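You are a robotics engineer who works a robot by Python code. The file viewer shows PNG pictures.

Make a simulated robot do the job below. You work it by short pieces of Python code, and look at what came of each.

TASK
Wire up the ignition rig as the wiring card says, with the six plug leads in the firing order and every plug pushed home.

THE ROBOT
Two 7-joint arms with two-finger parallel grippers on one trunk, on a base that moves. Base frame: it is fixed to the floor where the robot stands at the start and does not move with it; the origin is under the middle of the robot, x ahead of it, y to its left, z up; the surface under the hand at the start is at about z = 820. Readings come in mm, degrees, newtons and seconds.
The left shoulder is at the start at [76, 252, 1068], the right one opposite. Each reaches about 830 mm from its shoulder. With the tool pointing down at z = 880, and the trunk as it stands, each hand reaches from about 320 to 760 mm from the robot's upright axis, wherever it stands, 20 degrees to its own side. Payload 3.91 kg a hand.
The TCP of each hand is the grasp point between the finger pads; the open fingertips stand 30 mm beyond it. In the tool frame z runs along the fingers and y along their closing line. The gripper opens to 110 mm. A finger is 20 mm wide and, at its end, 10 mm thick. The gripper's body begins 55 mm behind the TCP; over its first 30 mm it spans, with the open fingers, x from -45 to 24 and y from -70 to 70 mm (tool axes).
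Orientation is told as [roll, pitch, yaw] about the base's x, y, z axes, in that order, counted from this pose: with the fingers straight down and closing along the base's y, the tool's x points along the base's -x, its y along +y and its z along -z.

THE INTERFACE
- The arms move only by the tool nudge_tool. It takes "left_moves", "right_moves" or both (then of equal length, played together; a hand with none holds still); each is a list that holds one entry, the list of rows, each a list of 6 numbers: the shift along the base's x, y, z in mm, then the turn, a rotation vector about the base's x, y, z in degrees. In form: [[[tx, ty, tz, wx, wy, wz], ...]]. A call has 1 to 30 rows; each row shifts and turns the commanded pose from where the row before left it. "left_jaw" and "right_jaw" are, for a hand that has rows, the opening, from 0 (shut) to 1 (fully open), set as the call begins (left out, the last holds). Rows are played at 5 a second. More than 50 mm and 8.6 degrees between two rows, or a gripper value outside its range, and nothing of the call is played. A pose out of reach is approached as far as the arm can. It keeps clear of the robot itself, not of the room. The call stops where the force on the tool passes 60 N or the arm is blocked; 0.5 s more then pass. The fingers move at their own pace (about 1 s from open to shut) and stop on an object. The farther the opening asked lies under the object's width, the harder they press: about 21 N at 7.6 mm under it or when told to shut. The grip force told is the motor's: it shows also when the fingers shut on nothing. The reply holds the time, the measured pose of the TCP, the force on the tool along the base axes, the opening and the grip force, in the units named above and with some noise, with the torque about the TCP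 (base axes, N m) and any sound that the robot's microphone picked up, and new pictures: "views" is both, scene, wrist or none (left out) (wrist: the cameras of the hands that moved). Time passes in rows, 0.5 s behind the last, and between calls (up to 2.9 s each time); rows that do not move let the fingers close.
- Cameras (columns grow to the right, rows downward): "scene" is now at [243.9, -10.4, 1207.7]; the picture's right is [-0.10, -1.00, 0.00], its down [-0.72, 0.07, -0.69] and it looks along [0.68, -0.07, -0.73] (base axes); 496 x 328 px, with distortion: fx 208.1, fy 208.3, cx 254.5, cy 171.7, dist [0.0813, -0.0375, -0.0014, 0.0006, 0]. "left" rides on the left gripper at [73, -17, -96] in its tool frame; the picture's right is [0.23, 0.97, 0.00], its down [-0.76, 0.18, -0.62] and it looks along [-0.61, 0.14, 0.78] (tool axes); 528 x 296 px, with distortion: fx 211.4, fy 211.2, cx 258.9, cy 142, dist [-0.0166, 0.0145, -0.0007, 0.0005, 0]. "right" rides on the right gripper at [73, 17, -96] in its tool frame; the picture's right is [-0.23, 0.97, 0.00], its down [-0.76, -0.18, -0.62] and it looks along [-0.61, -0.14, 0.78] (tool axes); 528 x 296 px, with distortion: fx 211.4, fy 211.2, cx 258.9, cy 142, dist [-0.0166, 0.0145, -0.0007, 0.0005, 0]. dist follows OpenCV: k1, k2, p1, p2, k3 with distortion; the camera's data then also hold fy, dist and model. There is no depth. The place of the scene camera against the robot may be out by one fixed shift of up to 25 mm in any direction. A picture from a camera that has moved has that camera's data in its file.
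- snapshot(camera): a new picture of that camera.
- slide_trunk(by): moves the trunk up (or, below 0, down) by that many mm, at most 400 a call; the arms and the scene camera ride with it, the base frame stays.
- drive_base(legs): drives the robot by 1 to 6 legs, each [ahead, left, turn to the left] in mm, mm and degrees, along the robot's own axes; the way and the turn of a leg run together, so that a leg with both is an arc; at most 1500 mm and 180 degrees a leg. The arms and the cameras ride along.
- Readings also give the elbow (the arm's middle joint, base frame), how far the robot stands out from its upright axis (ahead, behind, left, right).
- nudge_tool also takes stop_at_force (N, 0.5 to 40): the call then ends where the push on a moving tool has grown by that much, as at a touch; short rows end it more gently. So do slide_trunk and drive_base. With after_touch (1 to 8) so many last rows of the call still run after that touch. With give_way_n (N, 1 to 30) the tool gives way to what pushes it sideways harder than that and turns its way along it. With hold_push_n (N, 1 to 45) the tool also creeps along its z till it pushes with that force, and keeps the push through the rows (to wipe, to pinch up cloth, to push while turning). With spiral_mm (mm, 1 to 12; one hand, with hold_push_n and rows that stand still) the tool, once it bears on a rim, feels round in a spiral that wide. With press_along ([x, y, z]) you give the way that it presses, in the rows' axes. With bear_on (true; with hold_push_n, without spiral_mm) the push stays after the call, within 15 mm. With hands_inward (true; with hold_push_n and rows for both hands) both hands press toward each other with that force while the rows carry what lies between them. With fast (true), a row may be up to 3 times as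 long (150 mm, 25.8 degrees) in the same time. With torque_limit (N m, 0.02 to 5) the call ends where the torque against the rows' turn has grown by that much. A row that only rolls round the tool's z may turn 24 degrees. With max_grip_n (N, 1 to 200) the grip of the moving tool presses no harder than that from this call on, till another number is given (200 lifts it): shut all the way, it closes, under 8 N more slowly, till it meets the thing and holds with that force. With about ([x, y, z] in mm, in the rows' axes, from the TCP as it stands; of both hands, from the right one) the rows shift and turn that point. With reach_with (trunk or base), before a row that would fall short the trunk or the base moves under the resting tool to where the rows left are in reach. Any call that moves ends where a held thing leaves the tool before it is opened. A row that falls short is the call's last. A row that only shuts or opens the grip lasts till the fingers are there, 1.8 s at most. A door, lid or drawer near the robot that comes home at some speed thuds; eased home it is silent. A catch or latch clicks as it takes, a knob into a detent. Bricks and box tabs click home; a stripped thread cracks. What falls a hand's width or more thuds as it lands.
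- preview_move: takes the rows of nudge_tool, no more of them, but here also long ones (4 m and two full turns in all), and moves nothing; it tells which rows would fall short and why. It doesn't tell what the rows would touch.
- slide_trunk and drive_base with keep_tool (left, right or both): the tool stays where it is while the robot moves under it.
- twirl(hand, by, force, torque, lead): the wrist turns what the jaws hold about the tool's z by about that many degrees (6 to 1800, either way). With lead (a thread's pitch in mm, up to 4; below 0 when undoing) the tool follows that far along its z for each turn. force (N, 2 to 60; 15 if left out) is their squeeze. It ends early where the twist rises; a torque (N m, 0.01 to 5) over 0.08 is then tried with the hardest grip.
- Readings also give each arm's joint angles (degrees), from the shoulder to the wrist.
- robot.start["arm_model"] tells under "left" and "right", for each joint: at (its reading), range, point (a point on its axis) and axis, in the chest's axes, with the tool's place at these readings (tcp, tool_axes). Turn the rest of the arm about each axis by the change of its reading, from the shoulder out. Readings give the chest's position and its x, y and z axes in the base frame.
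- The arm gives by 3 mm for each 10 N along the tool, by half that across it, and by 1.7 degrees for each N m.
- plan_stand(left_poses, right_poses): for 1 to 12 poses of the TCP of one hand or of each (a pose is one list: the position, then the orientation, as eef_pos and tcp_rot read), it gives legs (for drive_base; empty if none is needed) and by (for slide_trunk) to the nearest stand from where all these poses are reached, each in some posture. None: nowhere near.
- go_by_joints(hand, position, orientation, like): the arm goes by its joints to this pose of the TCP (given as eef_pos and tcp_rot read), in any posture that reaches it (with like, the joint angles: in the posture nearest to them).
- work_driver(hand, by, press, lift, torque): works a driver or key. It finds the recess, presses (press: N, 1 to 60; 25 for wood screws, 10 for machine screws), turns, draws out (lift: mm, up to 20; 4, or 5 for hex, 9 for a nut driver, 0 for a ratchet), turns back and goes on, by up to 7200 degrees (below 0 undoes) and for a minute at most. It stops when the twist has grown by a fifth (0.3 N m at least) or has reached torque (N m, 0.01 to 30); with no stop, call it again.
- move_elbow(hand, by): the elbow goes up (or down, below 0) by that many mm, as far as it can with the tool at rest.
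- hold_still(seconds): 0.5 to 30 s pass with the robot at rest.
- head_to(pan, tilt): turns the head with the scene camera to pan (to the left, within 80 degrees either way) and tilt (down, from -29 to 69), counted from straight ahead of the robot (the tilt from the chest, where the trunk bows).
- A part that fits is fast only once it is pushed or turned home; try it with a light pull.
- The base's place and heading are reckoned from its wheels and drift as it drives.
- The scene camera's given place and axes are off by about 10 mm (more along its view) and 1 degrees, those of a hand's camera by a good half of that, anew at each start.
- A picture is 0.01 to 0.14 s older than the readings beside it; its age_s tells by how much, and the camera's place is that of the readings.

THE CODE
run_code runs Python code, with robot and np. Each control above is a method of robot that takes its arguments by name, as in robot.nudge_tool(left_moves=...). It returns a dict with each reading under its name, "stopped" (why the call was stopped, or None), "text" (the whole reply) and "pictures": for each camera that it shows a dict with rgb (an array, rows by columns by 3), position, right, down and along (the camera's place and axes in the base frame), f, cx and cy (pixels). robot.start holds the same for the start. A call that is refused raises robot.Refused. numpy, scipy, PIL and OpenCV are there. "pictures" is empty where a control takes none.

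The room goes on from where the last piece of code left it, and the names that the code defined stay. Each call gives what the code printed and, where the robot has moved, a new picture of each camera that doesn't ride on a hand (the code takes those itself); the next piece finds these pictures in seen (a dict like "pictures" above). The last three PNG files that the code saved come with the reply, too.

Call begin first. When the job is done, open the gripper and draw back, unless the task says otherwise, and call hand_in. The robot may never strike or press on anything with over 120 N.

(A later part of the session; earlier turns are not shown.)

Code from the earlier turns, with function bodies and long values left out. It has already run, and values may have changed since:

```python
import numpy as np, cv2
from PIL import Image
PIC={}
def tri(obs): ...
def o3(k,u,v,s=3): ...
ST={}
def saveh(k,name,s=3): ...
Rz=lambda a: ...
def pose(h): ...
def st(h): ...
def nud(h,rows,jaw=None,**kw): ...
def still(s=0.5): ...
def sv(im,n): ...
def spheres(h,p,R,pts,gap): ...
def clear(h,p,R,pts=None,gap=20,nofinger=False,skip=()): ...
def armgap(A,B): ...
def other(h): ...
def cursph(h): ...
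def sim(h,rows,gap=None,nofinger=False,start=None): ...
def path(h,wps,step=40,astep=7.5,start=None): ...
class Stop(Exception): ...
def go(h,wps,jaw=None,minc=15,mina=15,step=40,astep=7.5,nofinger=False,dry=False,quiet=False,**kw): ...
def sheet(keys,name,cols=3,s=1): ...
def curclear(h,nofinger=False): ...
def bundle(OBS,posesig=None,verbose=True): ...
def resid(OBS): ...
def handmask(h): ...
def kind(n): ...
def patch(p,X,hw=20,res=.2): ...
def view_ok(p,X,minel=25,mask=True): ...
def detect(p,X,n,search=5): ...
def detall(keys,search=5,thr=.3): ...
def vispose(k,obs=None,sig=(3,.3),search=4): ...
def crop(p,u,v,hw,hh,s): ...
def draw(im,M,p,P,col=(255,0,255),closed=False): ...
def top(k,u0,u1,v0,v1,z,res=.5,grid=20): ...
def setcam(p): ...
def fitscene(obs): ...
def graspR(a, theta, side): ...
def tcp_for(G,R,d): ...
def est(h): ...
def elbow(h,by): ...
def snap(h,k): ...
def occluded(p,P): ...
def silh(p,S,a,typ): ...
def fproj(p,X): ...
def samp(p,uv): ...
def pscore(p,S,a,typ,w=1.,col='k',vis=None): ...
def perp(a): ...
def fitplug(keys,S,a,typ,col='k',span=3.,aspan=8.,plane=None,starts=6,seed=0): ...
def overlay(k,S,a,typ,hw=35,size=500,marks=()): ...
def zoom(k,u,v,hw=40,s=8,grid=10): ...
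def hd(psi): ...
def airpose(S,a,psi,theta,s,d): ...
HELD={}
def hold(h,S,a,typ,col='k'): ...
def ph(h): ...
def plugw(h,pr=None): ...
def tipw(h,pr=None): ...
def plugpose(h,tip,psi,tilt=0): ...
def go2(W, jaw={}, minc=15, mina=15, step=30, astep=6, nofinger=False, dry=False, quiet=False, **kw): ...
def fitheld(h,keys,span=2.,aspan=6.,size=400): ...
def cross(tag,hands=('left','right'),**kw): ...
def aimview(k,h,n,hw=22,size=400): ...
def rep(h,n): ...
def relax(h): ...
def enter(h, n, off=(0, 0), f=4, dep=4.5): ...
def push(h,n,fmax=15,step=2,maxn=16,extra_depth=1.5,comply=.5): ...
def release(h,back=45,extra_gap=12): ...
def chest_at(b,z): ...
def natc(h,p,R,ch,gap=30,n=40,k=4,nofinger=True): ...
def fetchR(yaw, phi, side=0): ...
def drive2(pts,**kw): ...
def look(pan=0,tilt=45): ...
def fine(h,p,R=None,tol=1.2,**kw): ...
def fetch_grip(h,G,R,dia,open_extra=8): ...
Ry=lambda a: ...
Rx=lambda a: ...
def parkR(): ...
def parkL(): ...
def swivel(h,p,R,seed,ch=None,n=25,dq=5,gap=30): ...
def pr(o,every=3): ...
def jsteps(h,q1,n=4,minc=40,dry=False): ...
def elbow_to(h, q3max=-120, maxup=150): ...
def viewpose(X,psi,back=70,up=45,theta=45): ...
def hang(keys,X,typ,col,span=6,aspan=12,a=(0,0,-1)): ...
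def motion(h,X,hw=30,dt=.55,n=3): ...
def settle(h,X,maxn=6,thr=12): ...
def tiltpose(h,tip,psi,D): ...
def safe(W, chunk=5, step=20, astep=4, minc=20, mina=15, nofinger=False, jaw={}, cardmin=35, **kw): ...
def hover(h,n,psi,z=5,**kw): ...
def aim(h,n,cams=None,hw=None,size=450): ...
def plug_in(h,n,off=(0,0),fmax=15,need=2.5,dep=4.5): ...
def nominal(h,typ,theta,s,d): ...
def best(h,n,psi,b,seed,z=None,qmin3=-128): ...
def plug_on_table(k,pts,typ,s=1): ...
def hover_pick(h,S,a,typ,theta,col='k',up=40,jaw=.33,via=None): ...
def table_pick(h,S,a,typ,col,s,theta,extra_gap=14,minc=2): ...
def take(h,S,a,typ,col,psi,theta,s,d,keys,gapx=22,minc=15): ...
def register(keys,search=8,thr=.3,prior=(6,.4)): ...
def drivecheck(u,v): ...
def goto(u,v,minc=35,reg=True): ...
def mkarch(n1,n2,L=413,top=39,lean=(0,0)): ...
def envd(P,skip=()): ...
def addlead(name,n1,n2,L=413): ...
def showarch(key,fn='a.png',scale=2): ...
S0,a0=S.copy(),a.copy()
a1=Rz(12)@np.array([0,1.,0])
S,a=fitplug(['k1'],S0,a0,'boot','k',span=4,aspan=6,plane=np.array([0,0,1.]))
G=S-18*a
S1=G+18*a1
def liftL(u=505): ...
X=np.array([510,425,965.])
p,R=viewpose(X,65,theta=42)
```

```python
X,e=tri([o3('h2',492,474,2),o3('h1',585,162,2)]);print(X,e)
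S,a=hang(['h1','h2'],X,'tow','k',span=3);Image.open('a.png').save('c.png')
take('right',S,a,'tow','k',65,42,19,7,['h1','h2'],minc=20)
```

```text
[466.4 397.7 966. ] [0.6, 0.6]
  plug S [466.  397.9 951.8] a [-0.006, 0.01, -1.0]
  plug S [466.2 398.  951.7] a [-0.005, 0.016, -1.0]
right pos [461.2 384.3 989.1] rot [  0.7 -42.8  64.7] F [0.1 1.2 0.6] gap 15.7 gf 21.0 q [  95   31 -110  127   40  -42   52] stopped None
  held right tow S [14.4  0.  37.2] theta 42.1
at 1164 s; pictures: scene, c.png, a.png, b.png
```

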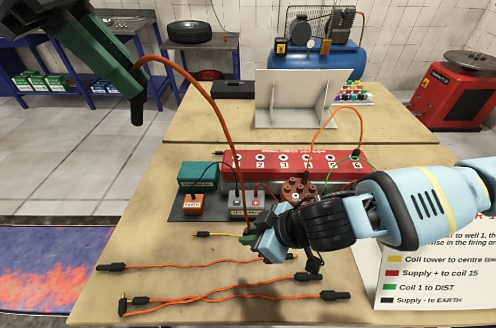

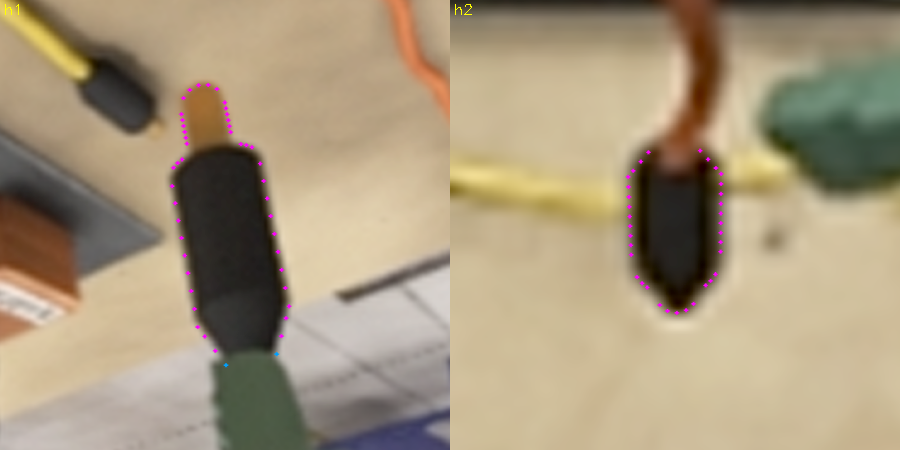

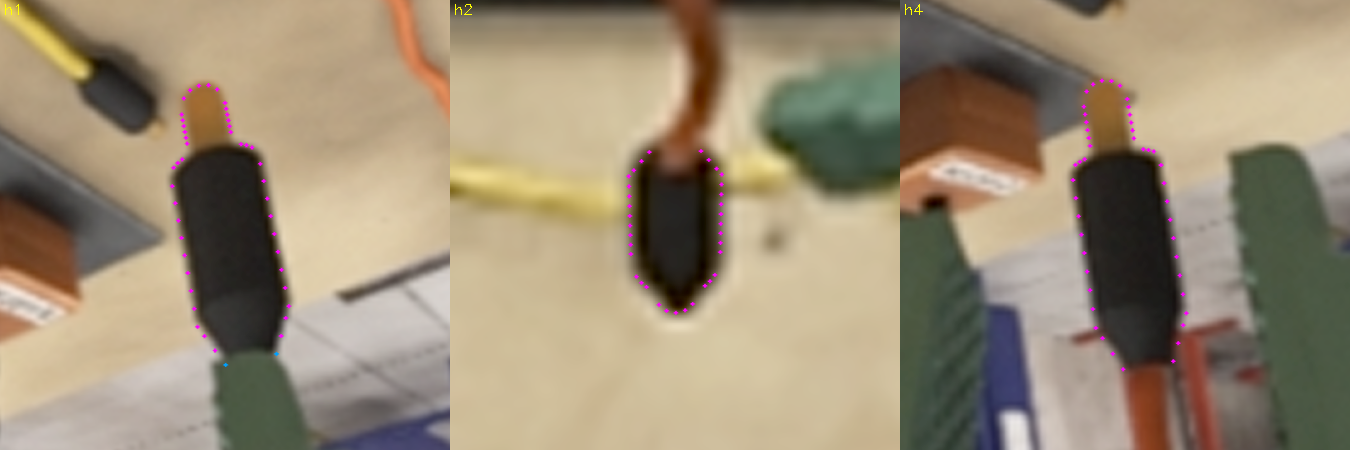

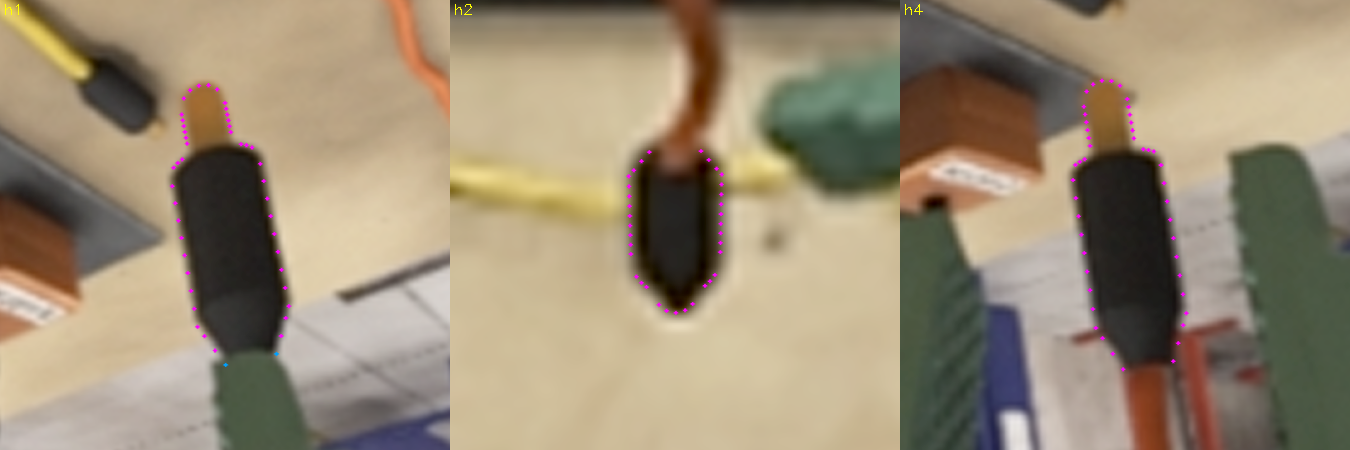

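```python
def tocross(zl=985,zr=990):
    safe([{'left':((495,555,1200),(0,-38,-70)),'right':plugpose('right',(490,405,965),58)},
      {'left':plugpose('left',(530,510,zl),-45),'right':plugpose('right',(530,410,zr),45)}],step=25,astep=5,chunk=8)
    cross('x0',span=3)
tocross(985,1000)
qL=np.array(ST['left_joint angles'],float);qR=np.array(ST['right_joint angles'],float)
for b in [(115,374),(160,374),(200,374),(200,320)]:
    for psi in (-60,-80):best('left','W3',psi,b,qL)
    for psi in (0,15):best('right','T3',psi,b,qR)
    print()
```

```text
left pos [ 515.6  524.6 1052. ] rot [ -0.1 -53.1 -44.8] F [-0.3  0.  -0.3] gap 20.8 gf 21.4 q [ 83  66 -89 137  40 -41  45] stopped None
      (138.2, 'body', 'blackarch')
right pos [ 520.4  398.1 1055.5] rot [ -0.1 -42.4  44.9] F [-0.1  0.3 -0.6] gap 15.7 gf 21.2 q [ 101   24 -101  122   46  -58   67] stopped None
      (107.1, 'fore', 'card')
  held left boot S [14.9  0.  37.2] theta 50.6
  held right tow S [12.9  0.  38.4] theta 43.2
left W3 -60 (115, 374) 26 [86, 3, -89, 46, 102, -32, -30] [ 454.  612. 1165.] (5.2, 'cam', 'blackarch')
left W3 -80 (115, 374) none
right T3 0 (115, 374) 40 [92, 31, -102, 104, 33, -70, 89] [ 428.  -22. 1195.] (23.0, 'body', 'greenarch')
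right T3 15 (115, 374) 31 [37, 8, -24, 105, 10, -82, 14] [301.  88. 965.] (7.4, 'body', 'greenarch')

left W3 -60 (160, 374) 31 [73, 8, -67, 65, 67, -44, -14] [ 475.  644. 1102.] (5.2, 'cam', 'blackarch')
left W3 -80 (160, 374) 27 [88, 4, -92, 45, 126, -44, -61] [ 500.  620. 1170.] (18.6, 'cam', 'cover')
right T3 0 (160, 374) 31 [99, 31, -112, 113, 33, -72, 101] [ 476.  -24. 1227.] (23.0, 'body', 'greenarch')
right T3 15 (160, 374) 29 [97, 38, -109, 115, 31, -59, 84] [ 455.  -60. 1218.] (7.4, 'body', 'greenarch')

left W3 -60 (200, 374) 31 [63, 8, -56, 78, 53, -53, -10] [ 486.  650. 1056.] (5.2, 'cam', 'blackarch')
left W3 -80 (200, 374) 31 [71, 8, -61, 63, 85, -55, -44] [ 511.  645. 1095.] (18.6, 'cam', 'cover')
right T3 0 (200, 374) 23 [98, 32, -112, 121, 30, -78, 105] [ 512.  -31. 1223.] (23.0, 'body', 'greenarch')
right T3 15 (200, 374) 22 [96, 40, -110, 122, 27, -65, 89] [ 489.  -68. 1215.] (7.4, 'body', 'greenarch')

left W3 -60 (200, 320) 31 [52, 8, -38, 83, 49, -64, -21] [ 452.  599. 1016.] (5.2, 'cam', 'blackarch')
left W3 -80 (200, 320) 31 [61, 8, -41, 68, 73, -68, -48] [ 484.  601. 1053.] (18.6, 'cam', 'cover')
right T3 0 (200, 320) 28 [97, 22, -111, 116, 33, -81, 107] [ 533.  -33. 1217.] (23.0, 'body', 'greenarch')
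right T3 15 (200, 320) 25 [95, 30, -109, 119, 29, -69, 92] [ 516.  -73. 1209.] (7.4, 'body', 'greenarch')
at 1168 s; pictures: scene, a.png
```

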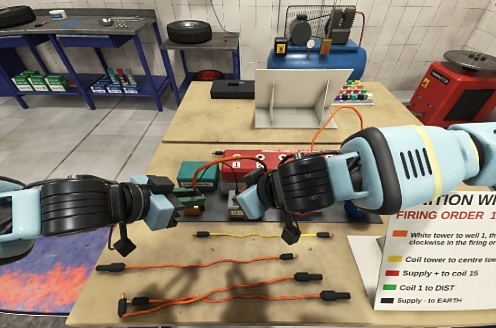

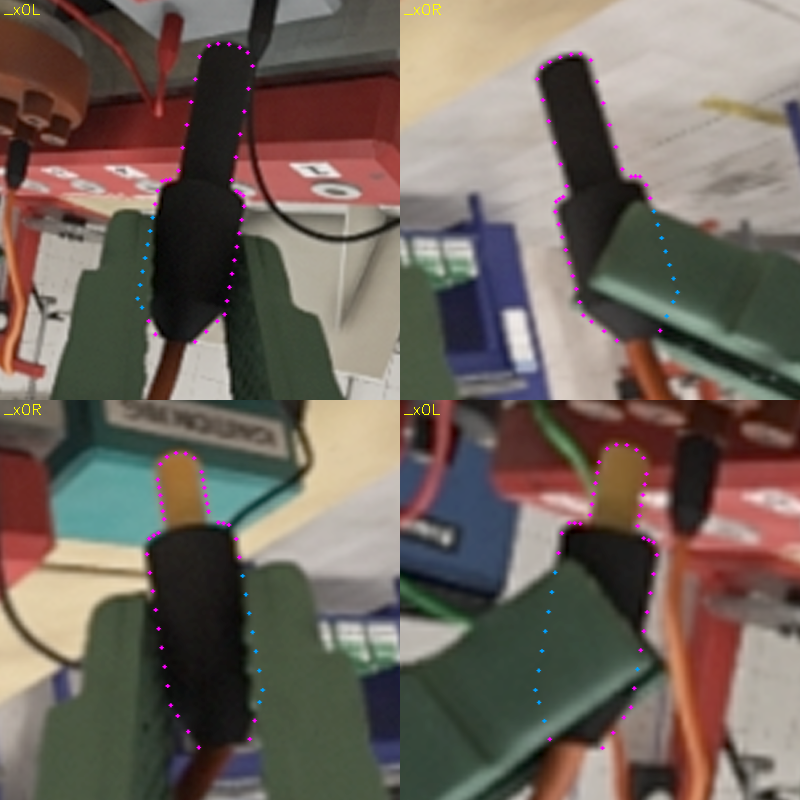

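```python
snap('scene','s');saveh('s','a.png',2);saveh('x0L','b.png',2);saveh('x0R','c.png',2)
```

```text
at 1168 s; pictures: a.png, b.png, c.png
```

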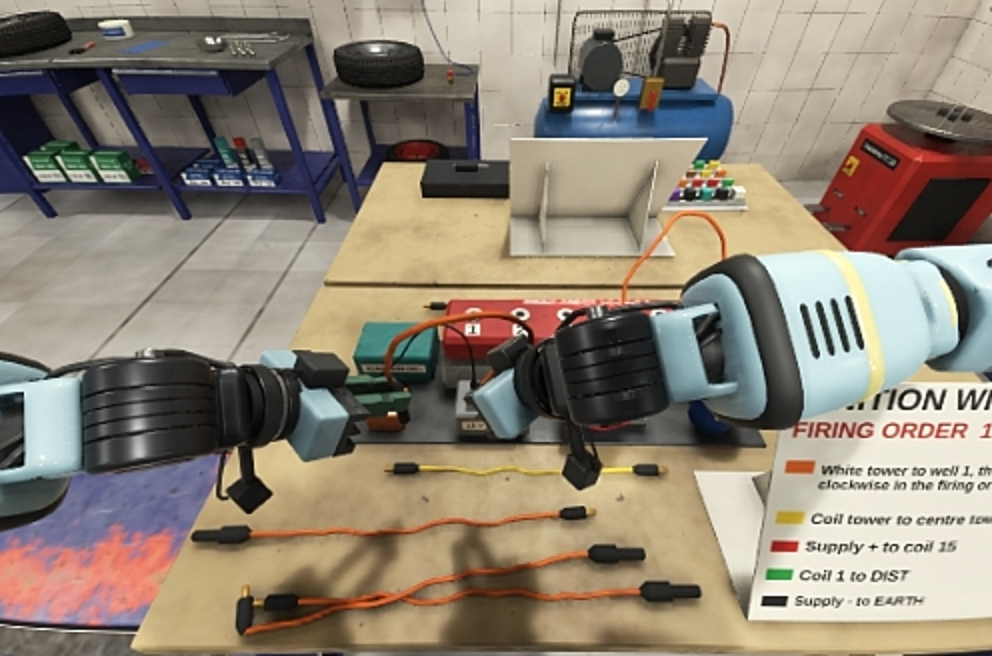

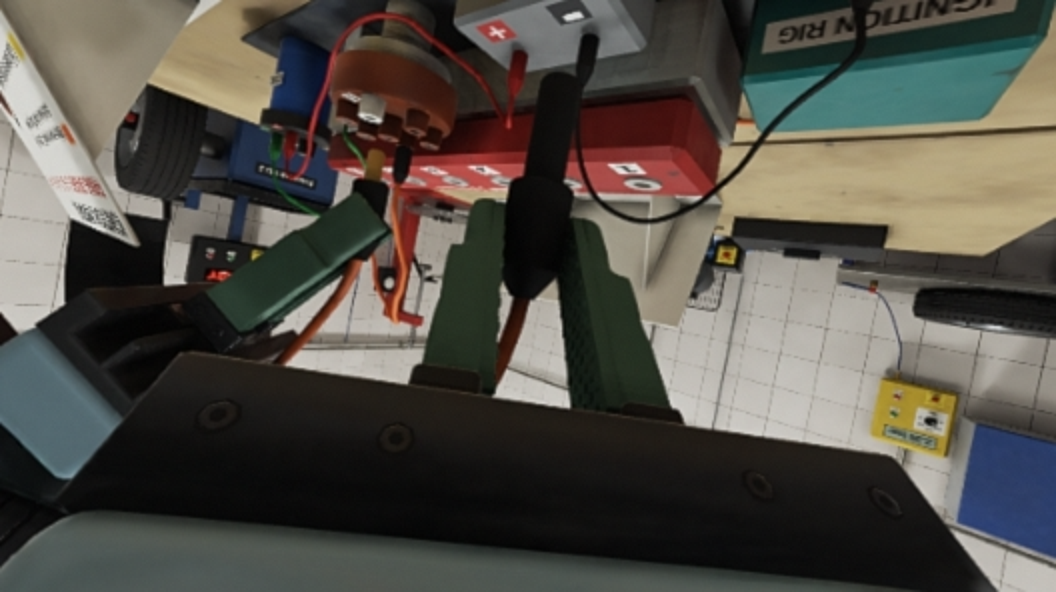

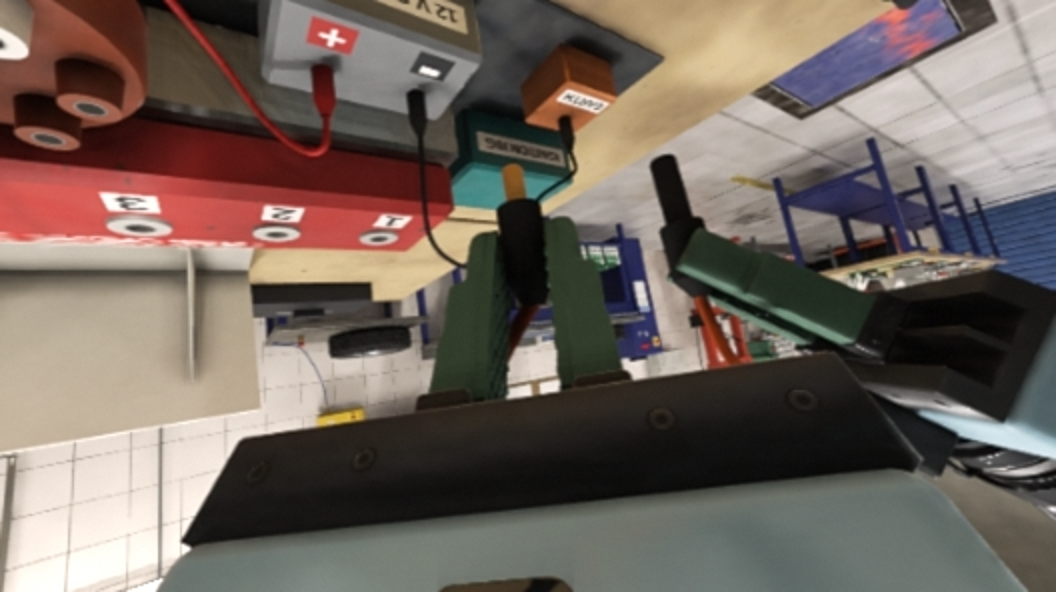

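```python
safe([{'left':plugpose('left',(560,570,1040),-55),'right':plugpose('right',(530,310,1050),35)}],step=15,astep=4,chunk=10)
still(1);snap('scene','s');saveh('s','a.png',2)
```

```text
left pos [ 546.5  579.9 1111.7] rot [ -0.2 -50.8 -55.7] F [ -2.  -10.4   3. ] gap 20.9 gf 20.0 q [ 97  73 -89 126  91 -38  -4] stopped None
      (162.3, 'body', 'blackarch')
right pos [ 517.2  304.7 1100.9] rot [ -1.5 -41.8  35.9] F [ 2.8 10.2 -3.6] gap 15.6 gf 20.9 q [108  39 -99 133  52 -65  69] stopped None
      (128.6, 'body', 'card')
at 1171 s; pictures: scene, a.png
```

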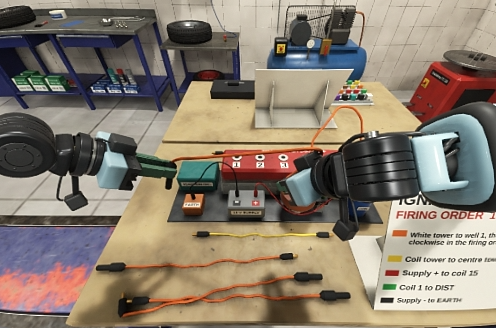

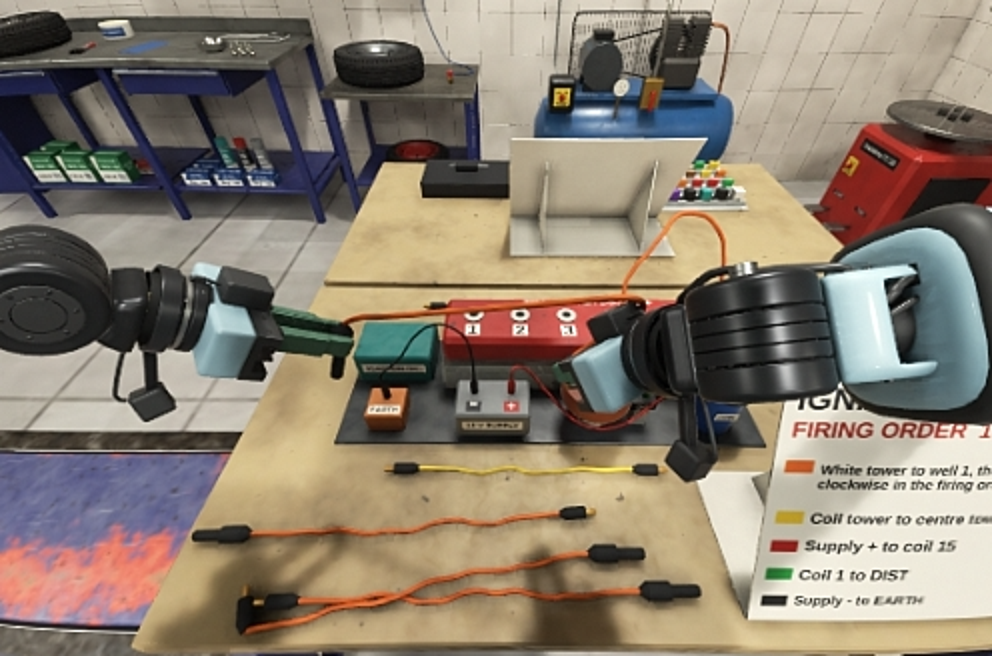

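```python
pL,RL=pose('left')
go('left',[(pL+[0,-70,10],RL)],step=20);st('right')
still(1);snap('scene','s');snap('left','aL');snap('right','aR')
sv(crop(PIC['s'],280,175,80,60,6)[0],'a.png');saveh('aL','b.png',2);saveh('aR','c.png',2)
```

```text
left pos [ 549.4  514.2 1121.8] rot [ -0.3 -50.5 -54.7] F [ 0.1 -0.1 -1. ] gap 20.6 gf 21.0 q [ 98  62 -90 128  76 -40  17] stopped None
right pos [ 517.1  302.  1102.4] rot [  0.3 -43.2  34.9] F [-0.1 -0.8  0.1] gap 15.7 gf 20.7 q [106  41 -99 134  50 -63  70] stopped None
at 1174 s; pictures: scene, a.png, b.png, c.png
```

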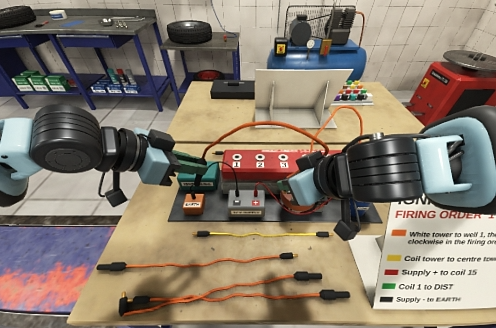

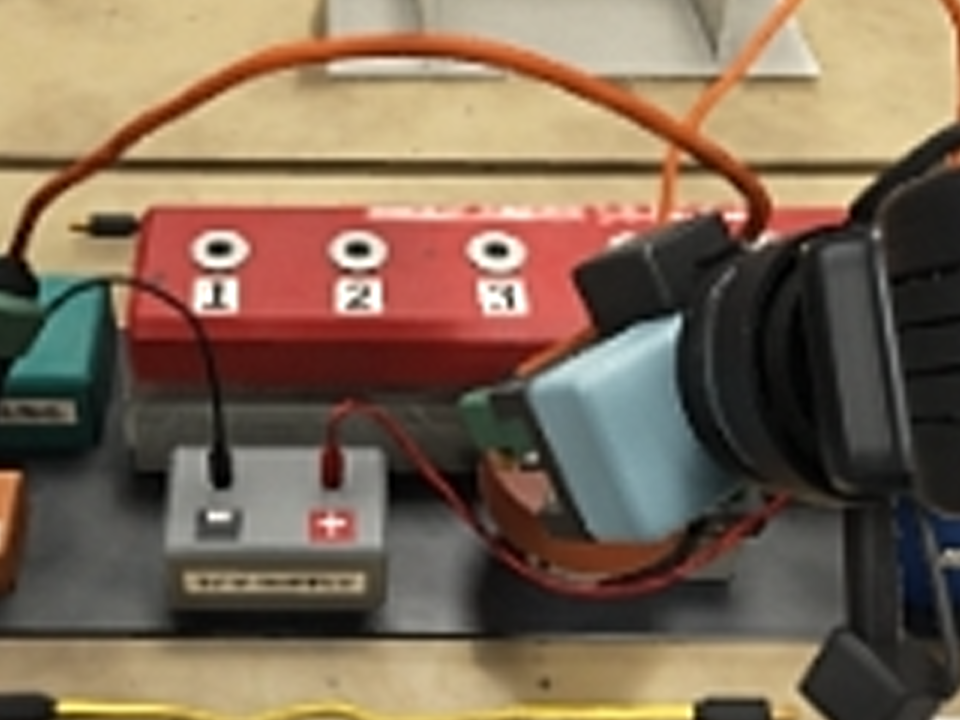

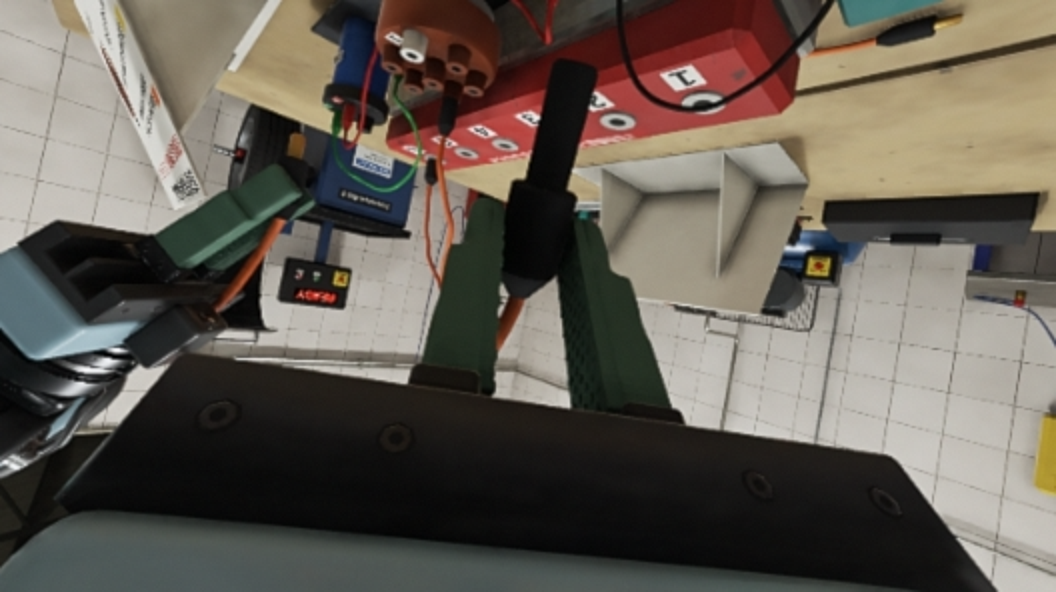

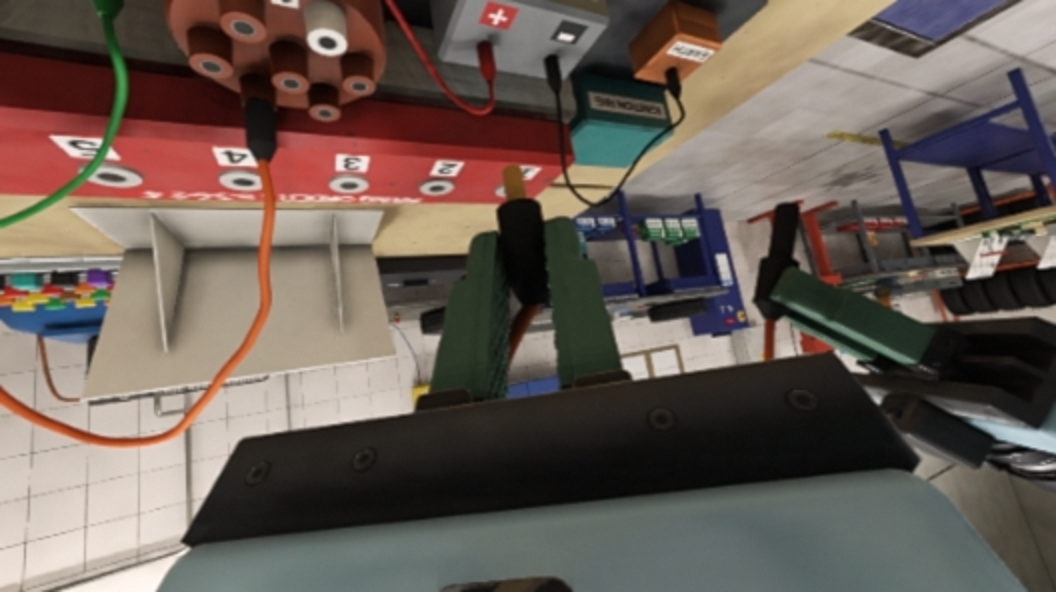

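```python
go2([{'left':((620,490,1190),(0,-50,-55)),'right':((505,330,1090),(0,-43,68))}],step=10,astep=3,stop_at_force=4)
still(1);snap('scene','s');snap('left','aL');snap('right','aR')
saveh('s','a.png',2);saveh('aL','b.png',2)
```

```text
left pos [ 618.4  490.9 1189.8] rot [  0.1 -50.  -55.2] F [ 0.  -0.4 -0.7] gap 20.6 gf 20.8 q [106  52 -86 112  90 -47   9] stopped None
right pos [ 505.5  328.2 1089.2] rot [ -0.3 -43.2  67.7] F [-0.6  0.7  0.2] gap 15.7 gf 21.0 q [ 110   42 -105  126   74  -38   24] stopped None
at 1179 s; pictures: scene, a.png, b.png
```

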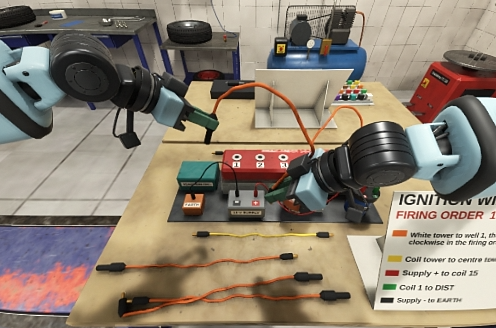

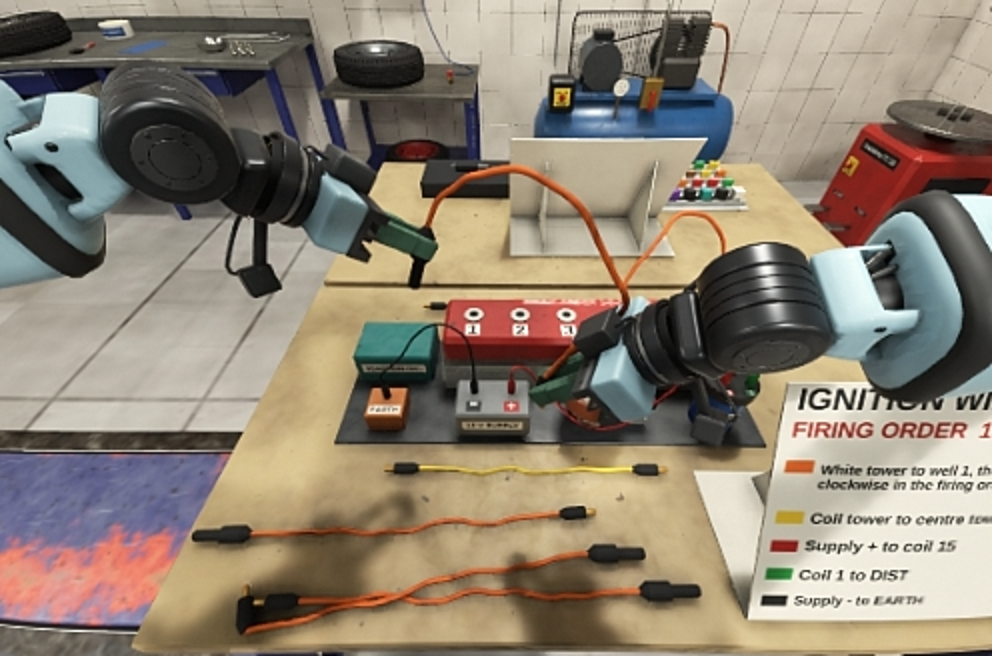

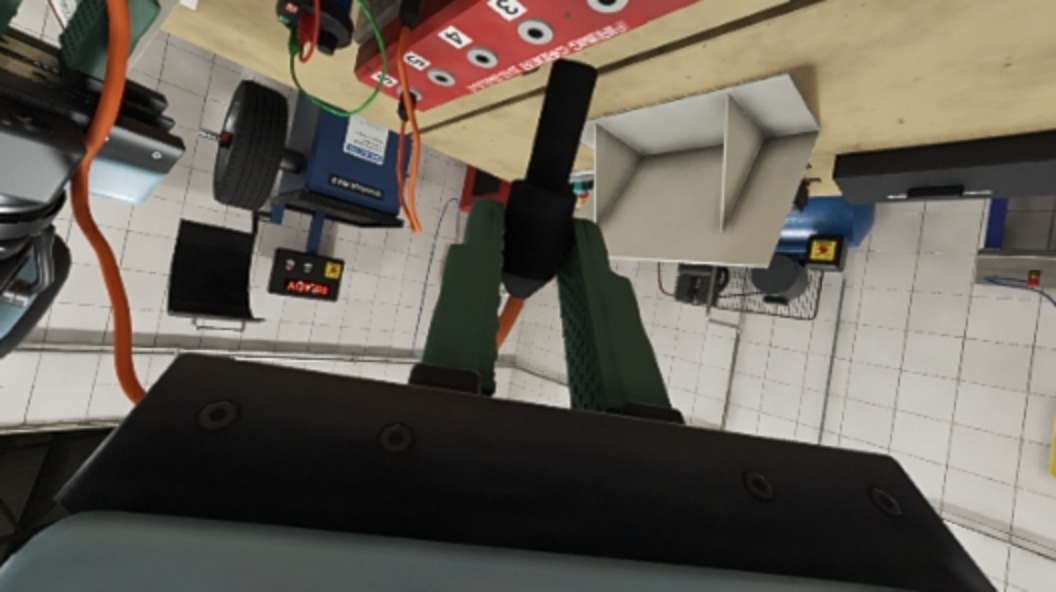

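```python
W=[{'left':((610,470,1130),(0,-50,-55)),'right':((500,290,1200),(0,-28,75))}]
go2(W,step=10,astep=3,dry=True)
go2(W,step=10,astep=3,stop_at_force=4)
still(1);snap('scene','s');snap('left','aL');snap('right','aR')
saveh('s','a.png',2);saveh('aL','b.png',2)
```

```text
sim {'left': {'clear': (98.5, 'finger', 'blackarch'), 'err': 0.1, 'mg': 29, 'q': [101, 50, -90, 115, 78, -41, 16]}, 'right': {'clear': (123.7, 'cam', 'card'), 'err': 0.0, 'mg': 18, 'q': [125, 42, -97, 118, 111, -62, -1]}} arms (141.8, 'body', 'finger') span 203
left pos [ 611.   469.8 1129.5] rot [  0.  -50.1 -55. ] F [-0.9 -0.4  0. ] gap 20.6 gf 20.7 q [101  50 -91 114  79 -41  16] stopped None
right pos [ 501.   288.  1200.9] rot [  0.6 -27.6  75.1] F [-0.4 -2.1  1.1] gap 15.7 gf 21.3 q [125  42 -98 118 112 -62  -2] stopped None
at 1185 s; pictures: scene, a.png, b.png
```

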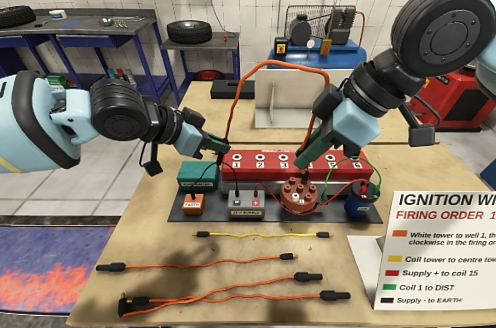

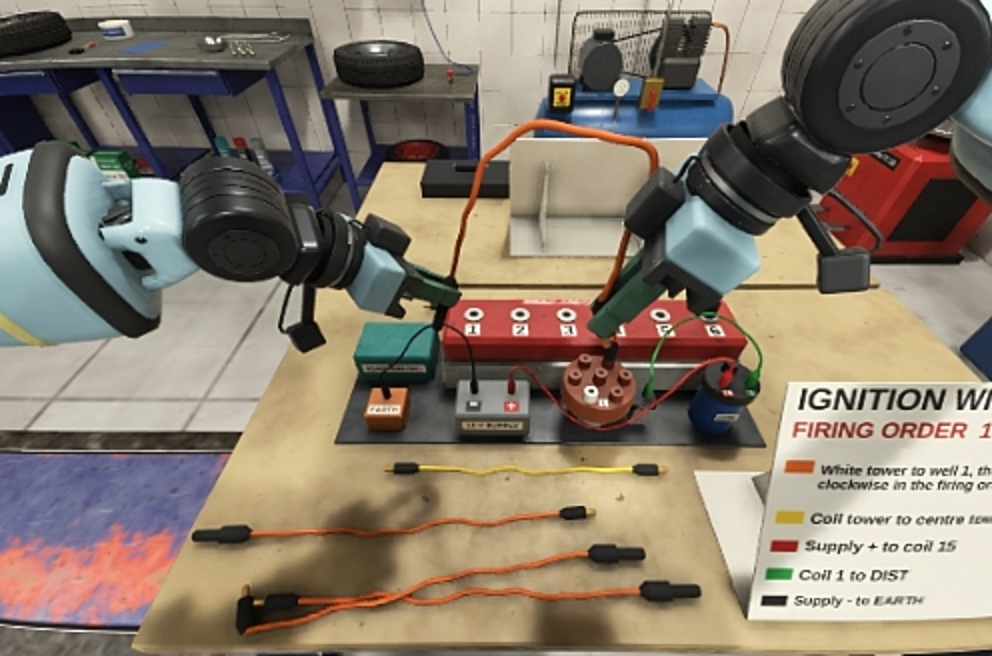

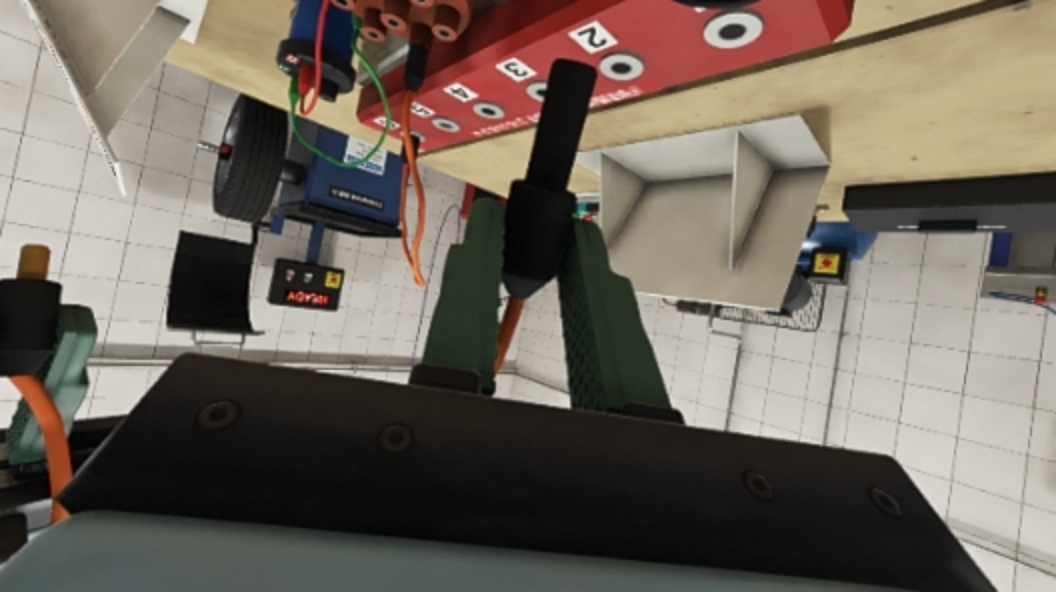

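```python
W=[{'left':((570,440,1080),(0,-50,-60)),'right':((480,260,1280),(0,-25,85))}]
go2(W,step=10,astep=3,dry=True)
go2(W,step=10,astep=3,stop_at_force=4)
still(1);snap('scene','s');snap('left','aL');snap('right','aR')
saveh('s','a.png',2);saveh('aR','b.png',2)
```

```text
sim {'left': {'clear': (68.7, 'finger', 'blackarch'), 'err': 0.3, 'mg': 24, 'q': [95, 48, -93, 120, 68, -37, 21]}, 'right': {'clear': (184.9, 'cam', 'card'), 'err': 0.3, 'mg': 27, 'q': [131, 44, -91, 113, 125, -76, -15]}} arms (144.6, 'body', 'finger') span 266
left pos [ 570.6  439.8 1080.2] rot [ -0.  -49.9 -60.3] F [ 1.  -0.6 -0.9] gap 20.6 gf 20.9 q [ 96  48 -93 120  69 -37  20] stopped None
right pos [ 480.7  261.  1280.1] rot [ -0.1 -25.   84.6] F [-0.3 -0.1 -0.5] gap 15.7 gf 21.4 q [131  44 -91 112 125 -76 -15] stopped None
at 1190 s; pictures: scene, a.png, b.png
```

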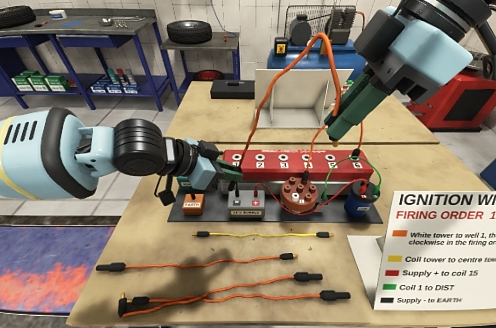

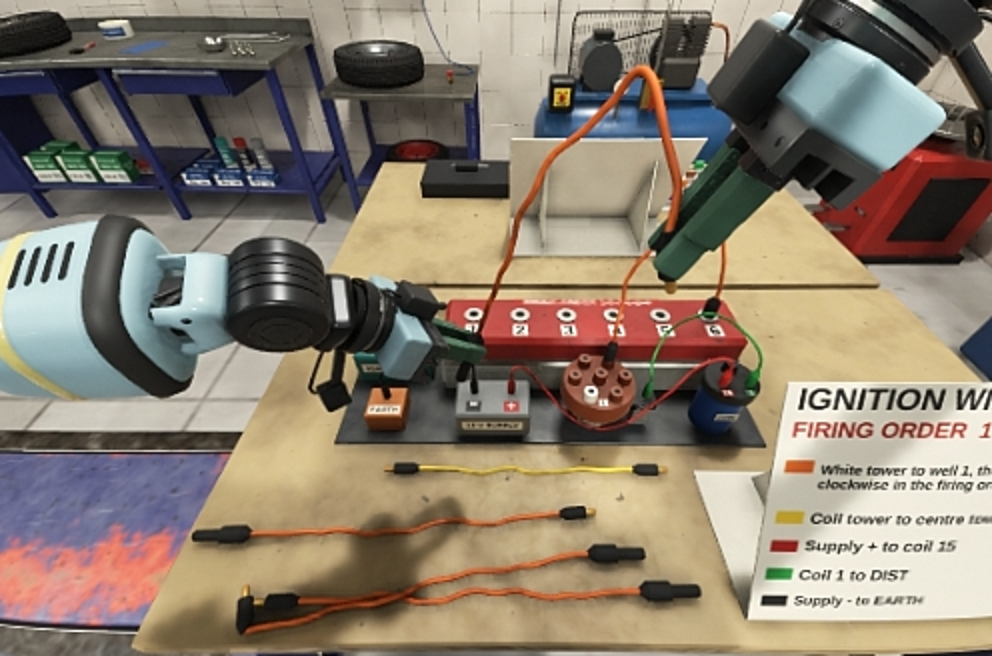

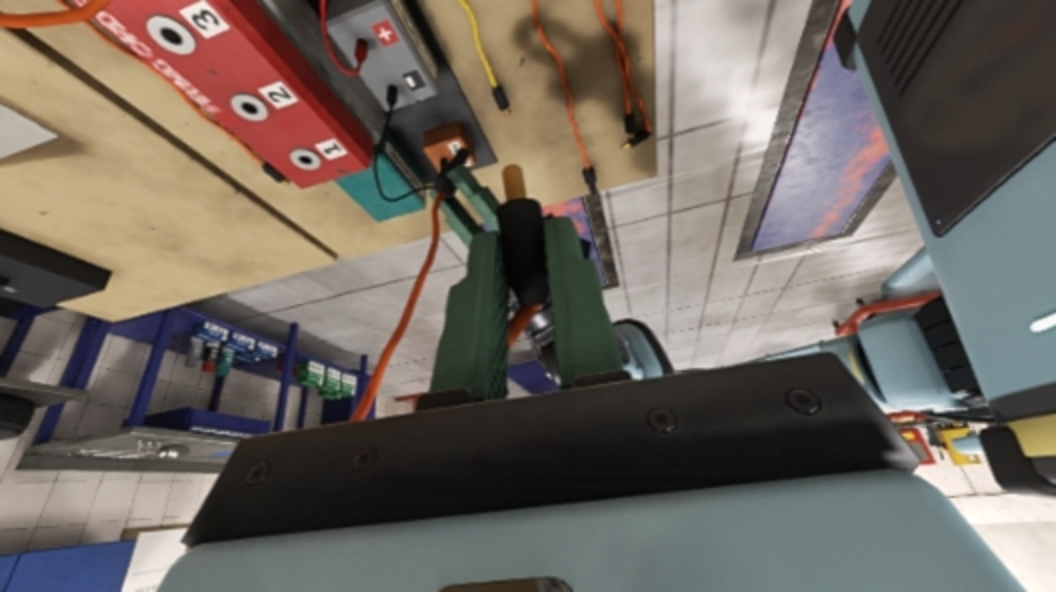

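```python
W=[{'left':((520,400,1030),(0,-42,-72)),'right':((450,250,1335),(0,-28,88))}]
go2(W,step=10,astep=3,dry=True)
go2(W,step=10,astep=3,stop_at_force=4)
snap('scene','s');saveh('s','c.png',2)
nud('left',[[0]*6]*4,jaw=.45);HELD.pop('left')
go('left',[((485,470,1025),(0,-42,-75))],step=20)
still(6)
snap('scene','h2');snap('left','h1')
saveh('h2','a.png',2);saveh('h1','b.png',2)
```

```text
sim {'left': {'clear': (69.0, 'finger', 'blackarch'), 'err': 0.2, 'mg': 24, 'q': [94, 41, -98, 120, 71, -41, 14]}, 'right': {'clear': (238.7, 'finger', 'card'), 'err': 0.1, 'mg': 31, 'q': [135, 47, -86, 111, 133, -80, -17]}} arms (195.2, 'body', 'finger') span 334
left pos [ 519.3  398.9 1029.9] rot [  0.  -42.2 -71.9] F [ 0.6 -0.  -0.8] gap 20.6 gf 20.7 q [ 94  41 -97 120  71 -41  13] stopped None
right pos [ 450.4  249.7 1335.3] rot [  0.  -28.1  88.1] F [-0.1 -0.7 -0.6] gap 15.7 gf 20.6 q [134  46 -84 111 132 -81 -17] stopped None
left pos [ 485.6  468.9 1025. ] rot [  0.5 -41.8 -75.2] F [-0.3 -0.1 -0.1] gap 50.0 gf 0.1 q [  94   55 -100  129   77  -39    1] stopped None
at 1203 s; pictures: scene, c.png, a.png, b.png
```

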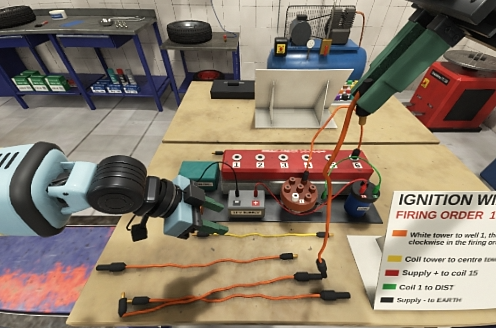

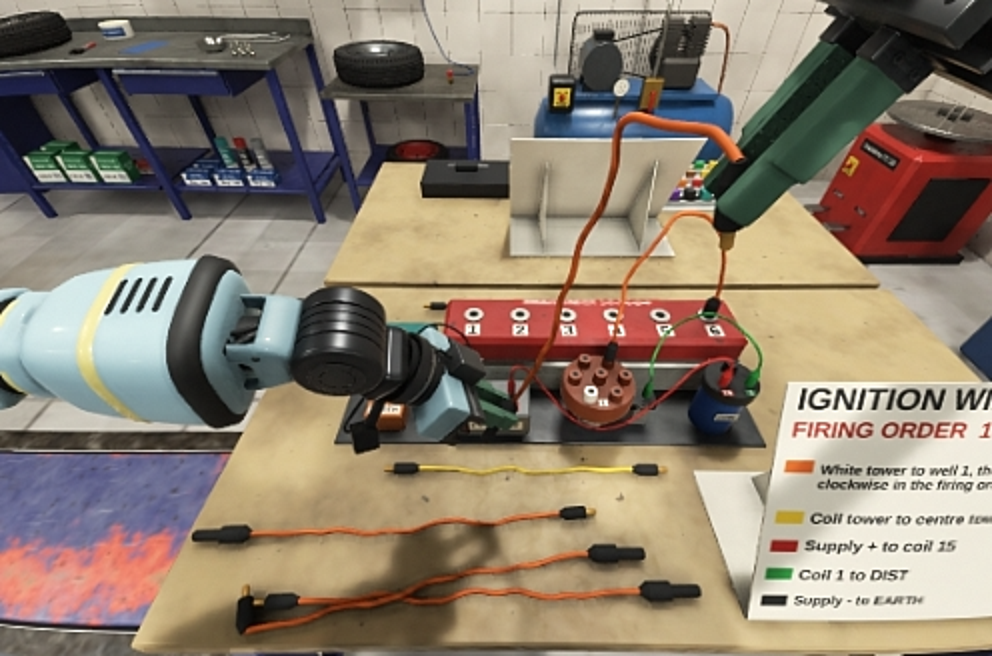

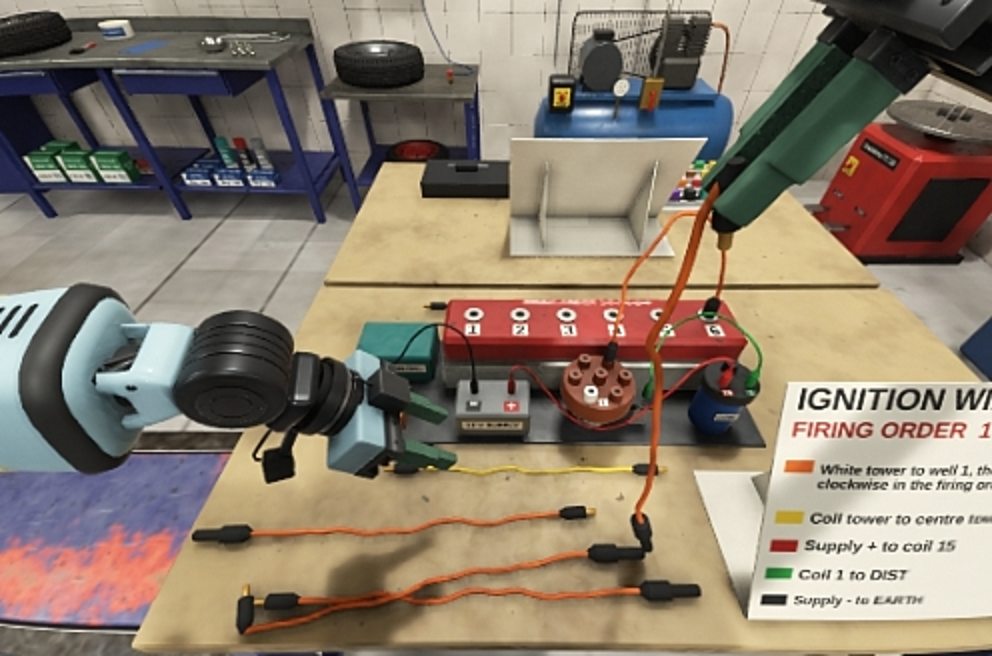

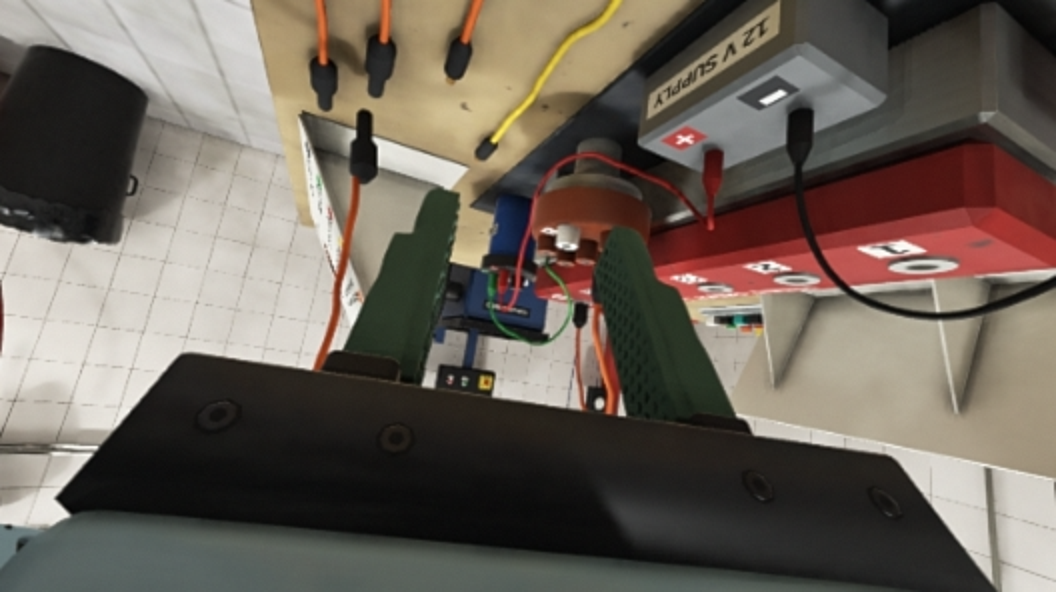

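```python
X,e=tri([o3('h2',640,526,2),o3('h1',363,158,2)]);print(X,e)
pR,RR=pose('right');off=X-pR;print(off)
tg=np.array([485,350,1360.])
go('right',[(tg,(0,-32,80))],dry=True,step=8,astep=2)
go('right',[(tg,(0,-32,80))],step=8,astep=2)
X=tg+off;print(X)
p,R=viewpose(X,-75,theta=42);go('left',[(p,R)],step=20,jaw=.4)
settle('left',X)
snap('scene','h2');snap('left','h1')
saveh('h2','a.png',2);saveh('h1','b.png',2)
```

```text
[434.8 218.6 902.3] [0.7, 0.7]
[ -15.5  -32.7 -432.3]
  sim right {'clear': (279.8, 'finger', 'card'), 'arms': (224.0, 'finger', 'wrist'), 'err': 0.1, 'mg': 32, 'q': array([136,  31, -87, 101, 128, -72,  -5])}
right pos [ 483.   349.2 1360. ] rot [ -0.3 -32.1  80.1] F [-0.6  0.2 -1.1] gap 15.7 gf 21.0 q [136  31 -87 101 128 -72  -5] stopped None
[469.5 317.3 927.7]
left pos [447.6 400.3 989.5] rot [ -0.2 -42.1 -75. ] F [ 0.2  0.6 -0.9] gap 43.6 gf 0.1 q [ 86  43 -99 130  55 -42  22] stopped None
  motion [5.1, 2.5] 1
at 1217 s; pictures: scene, a.png, b.png
```

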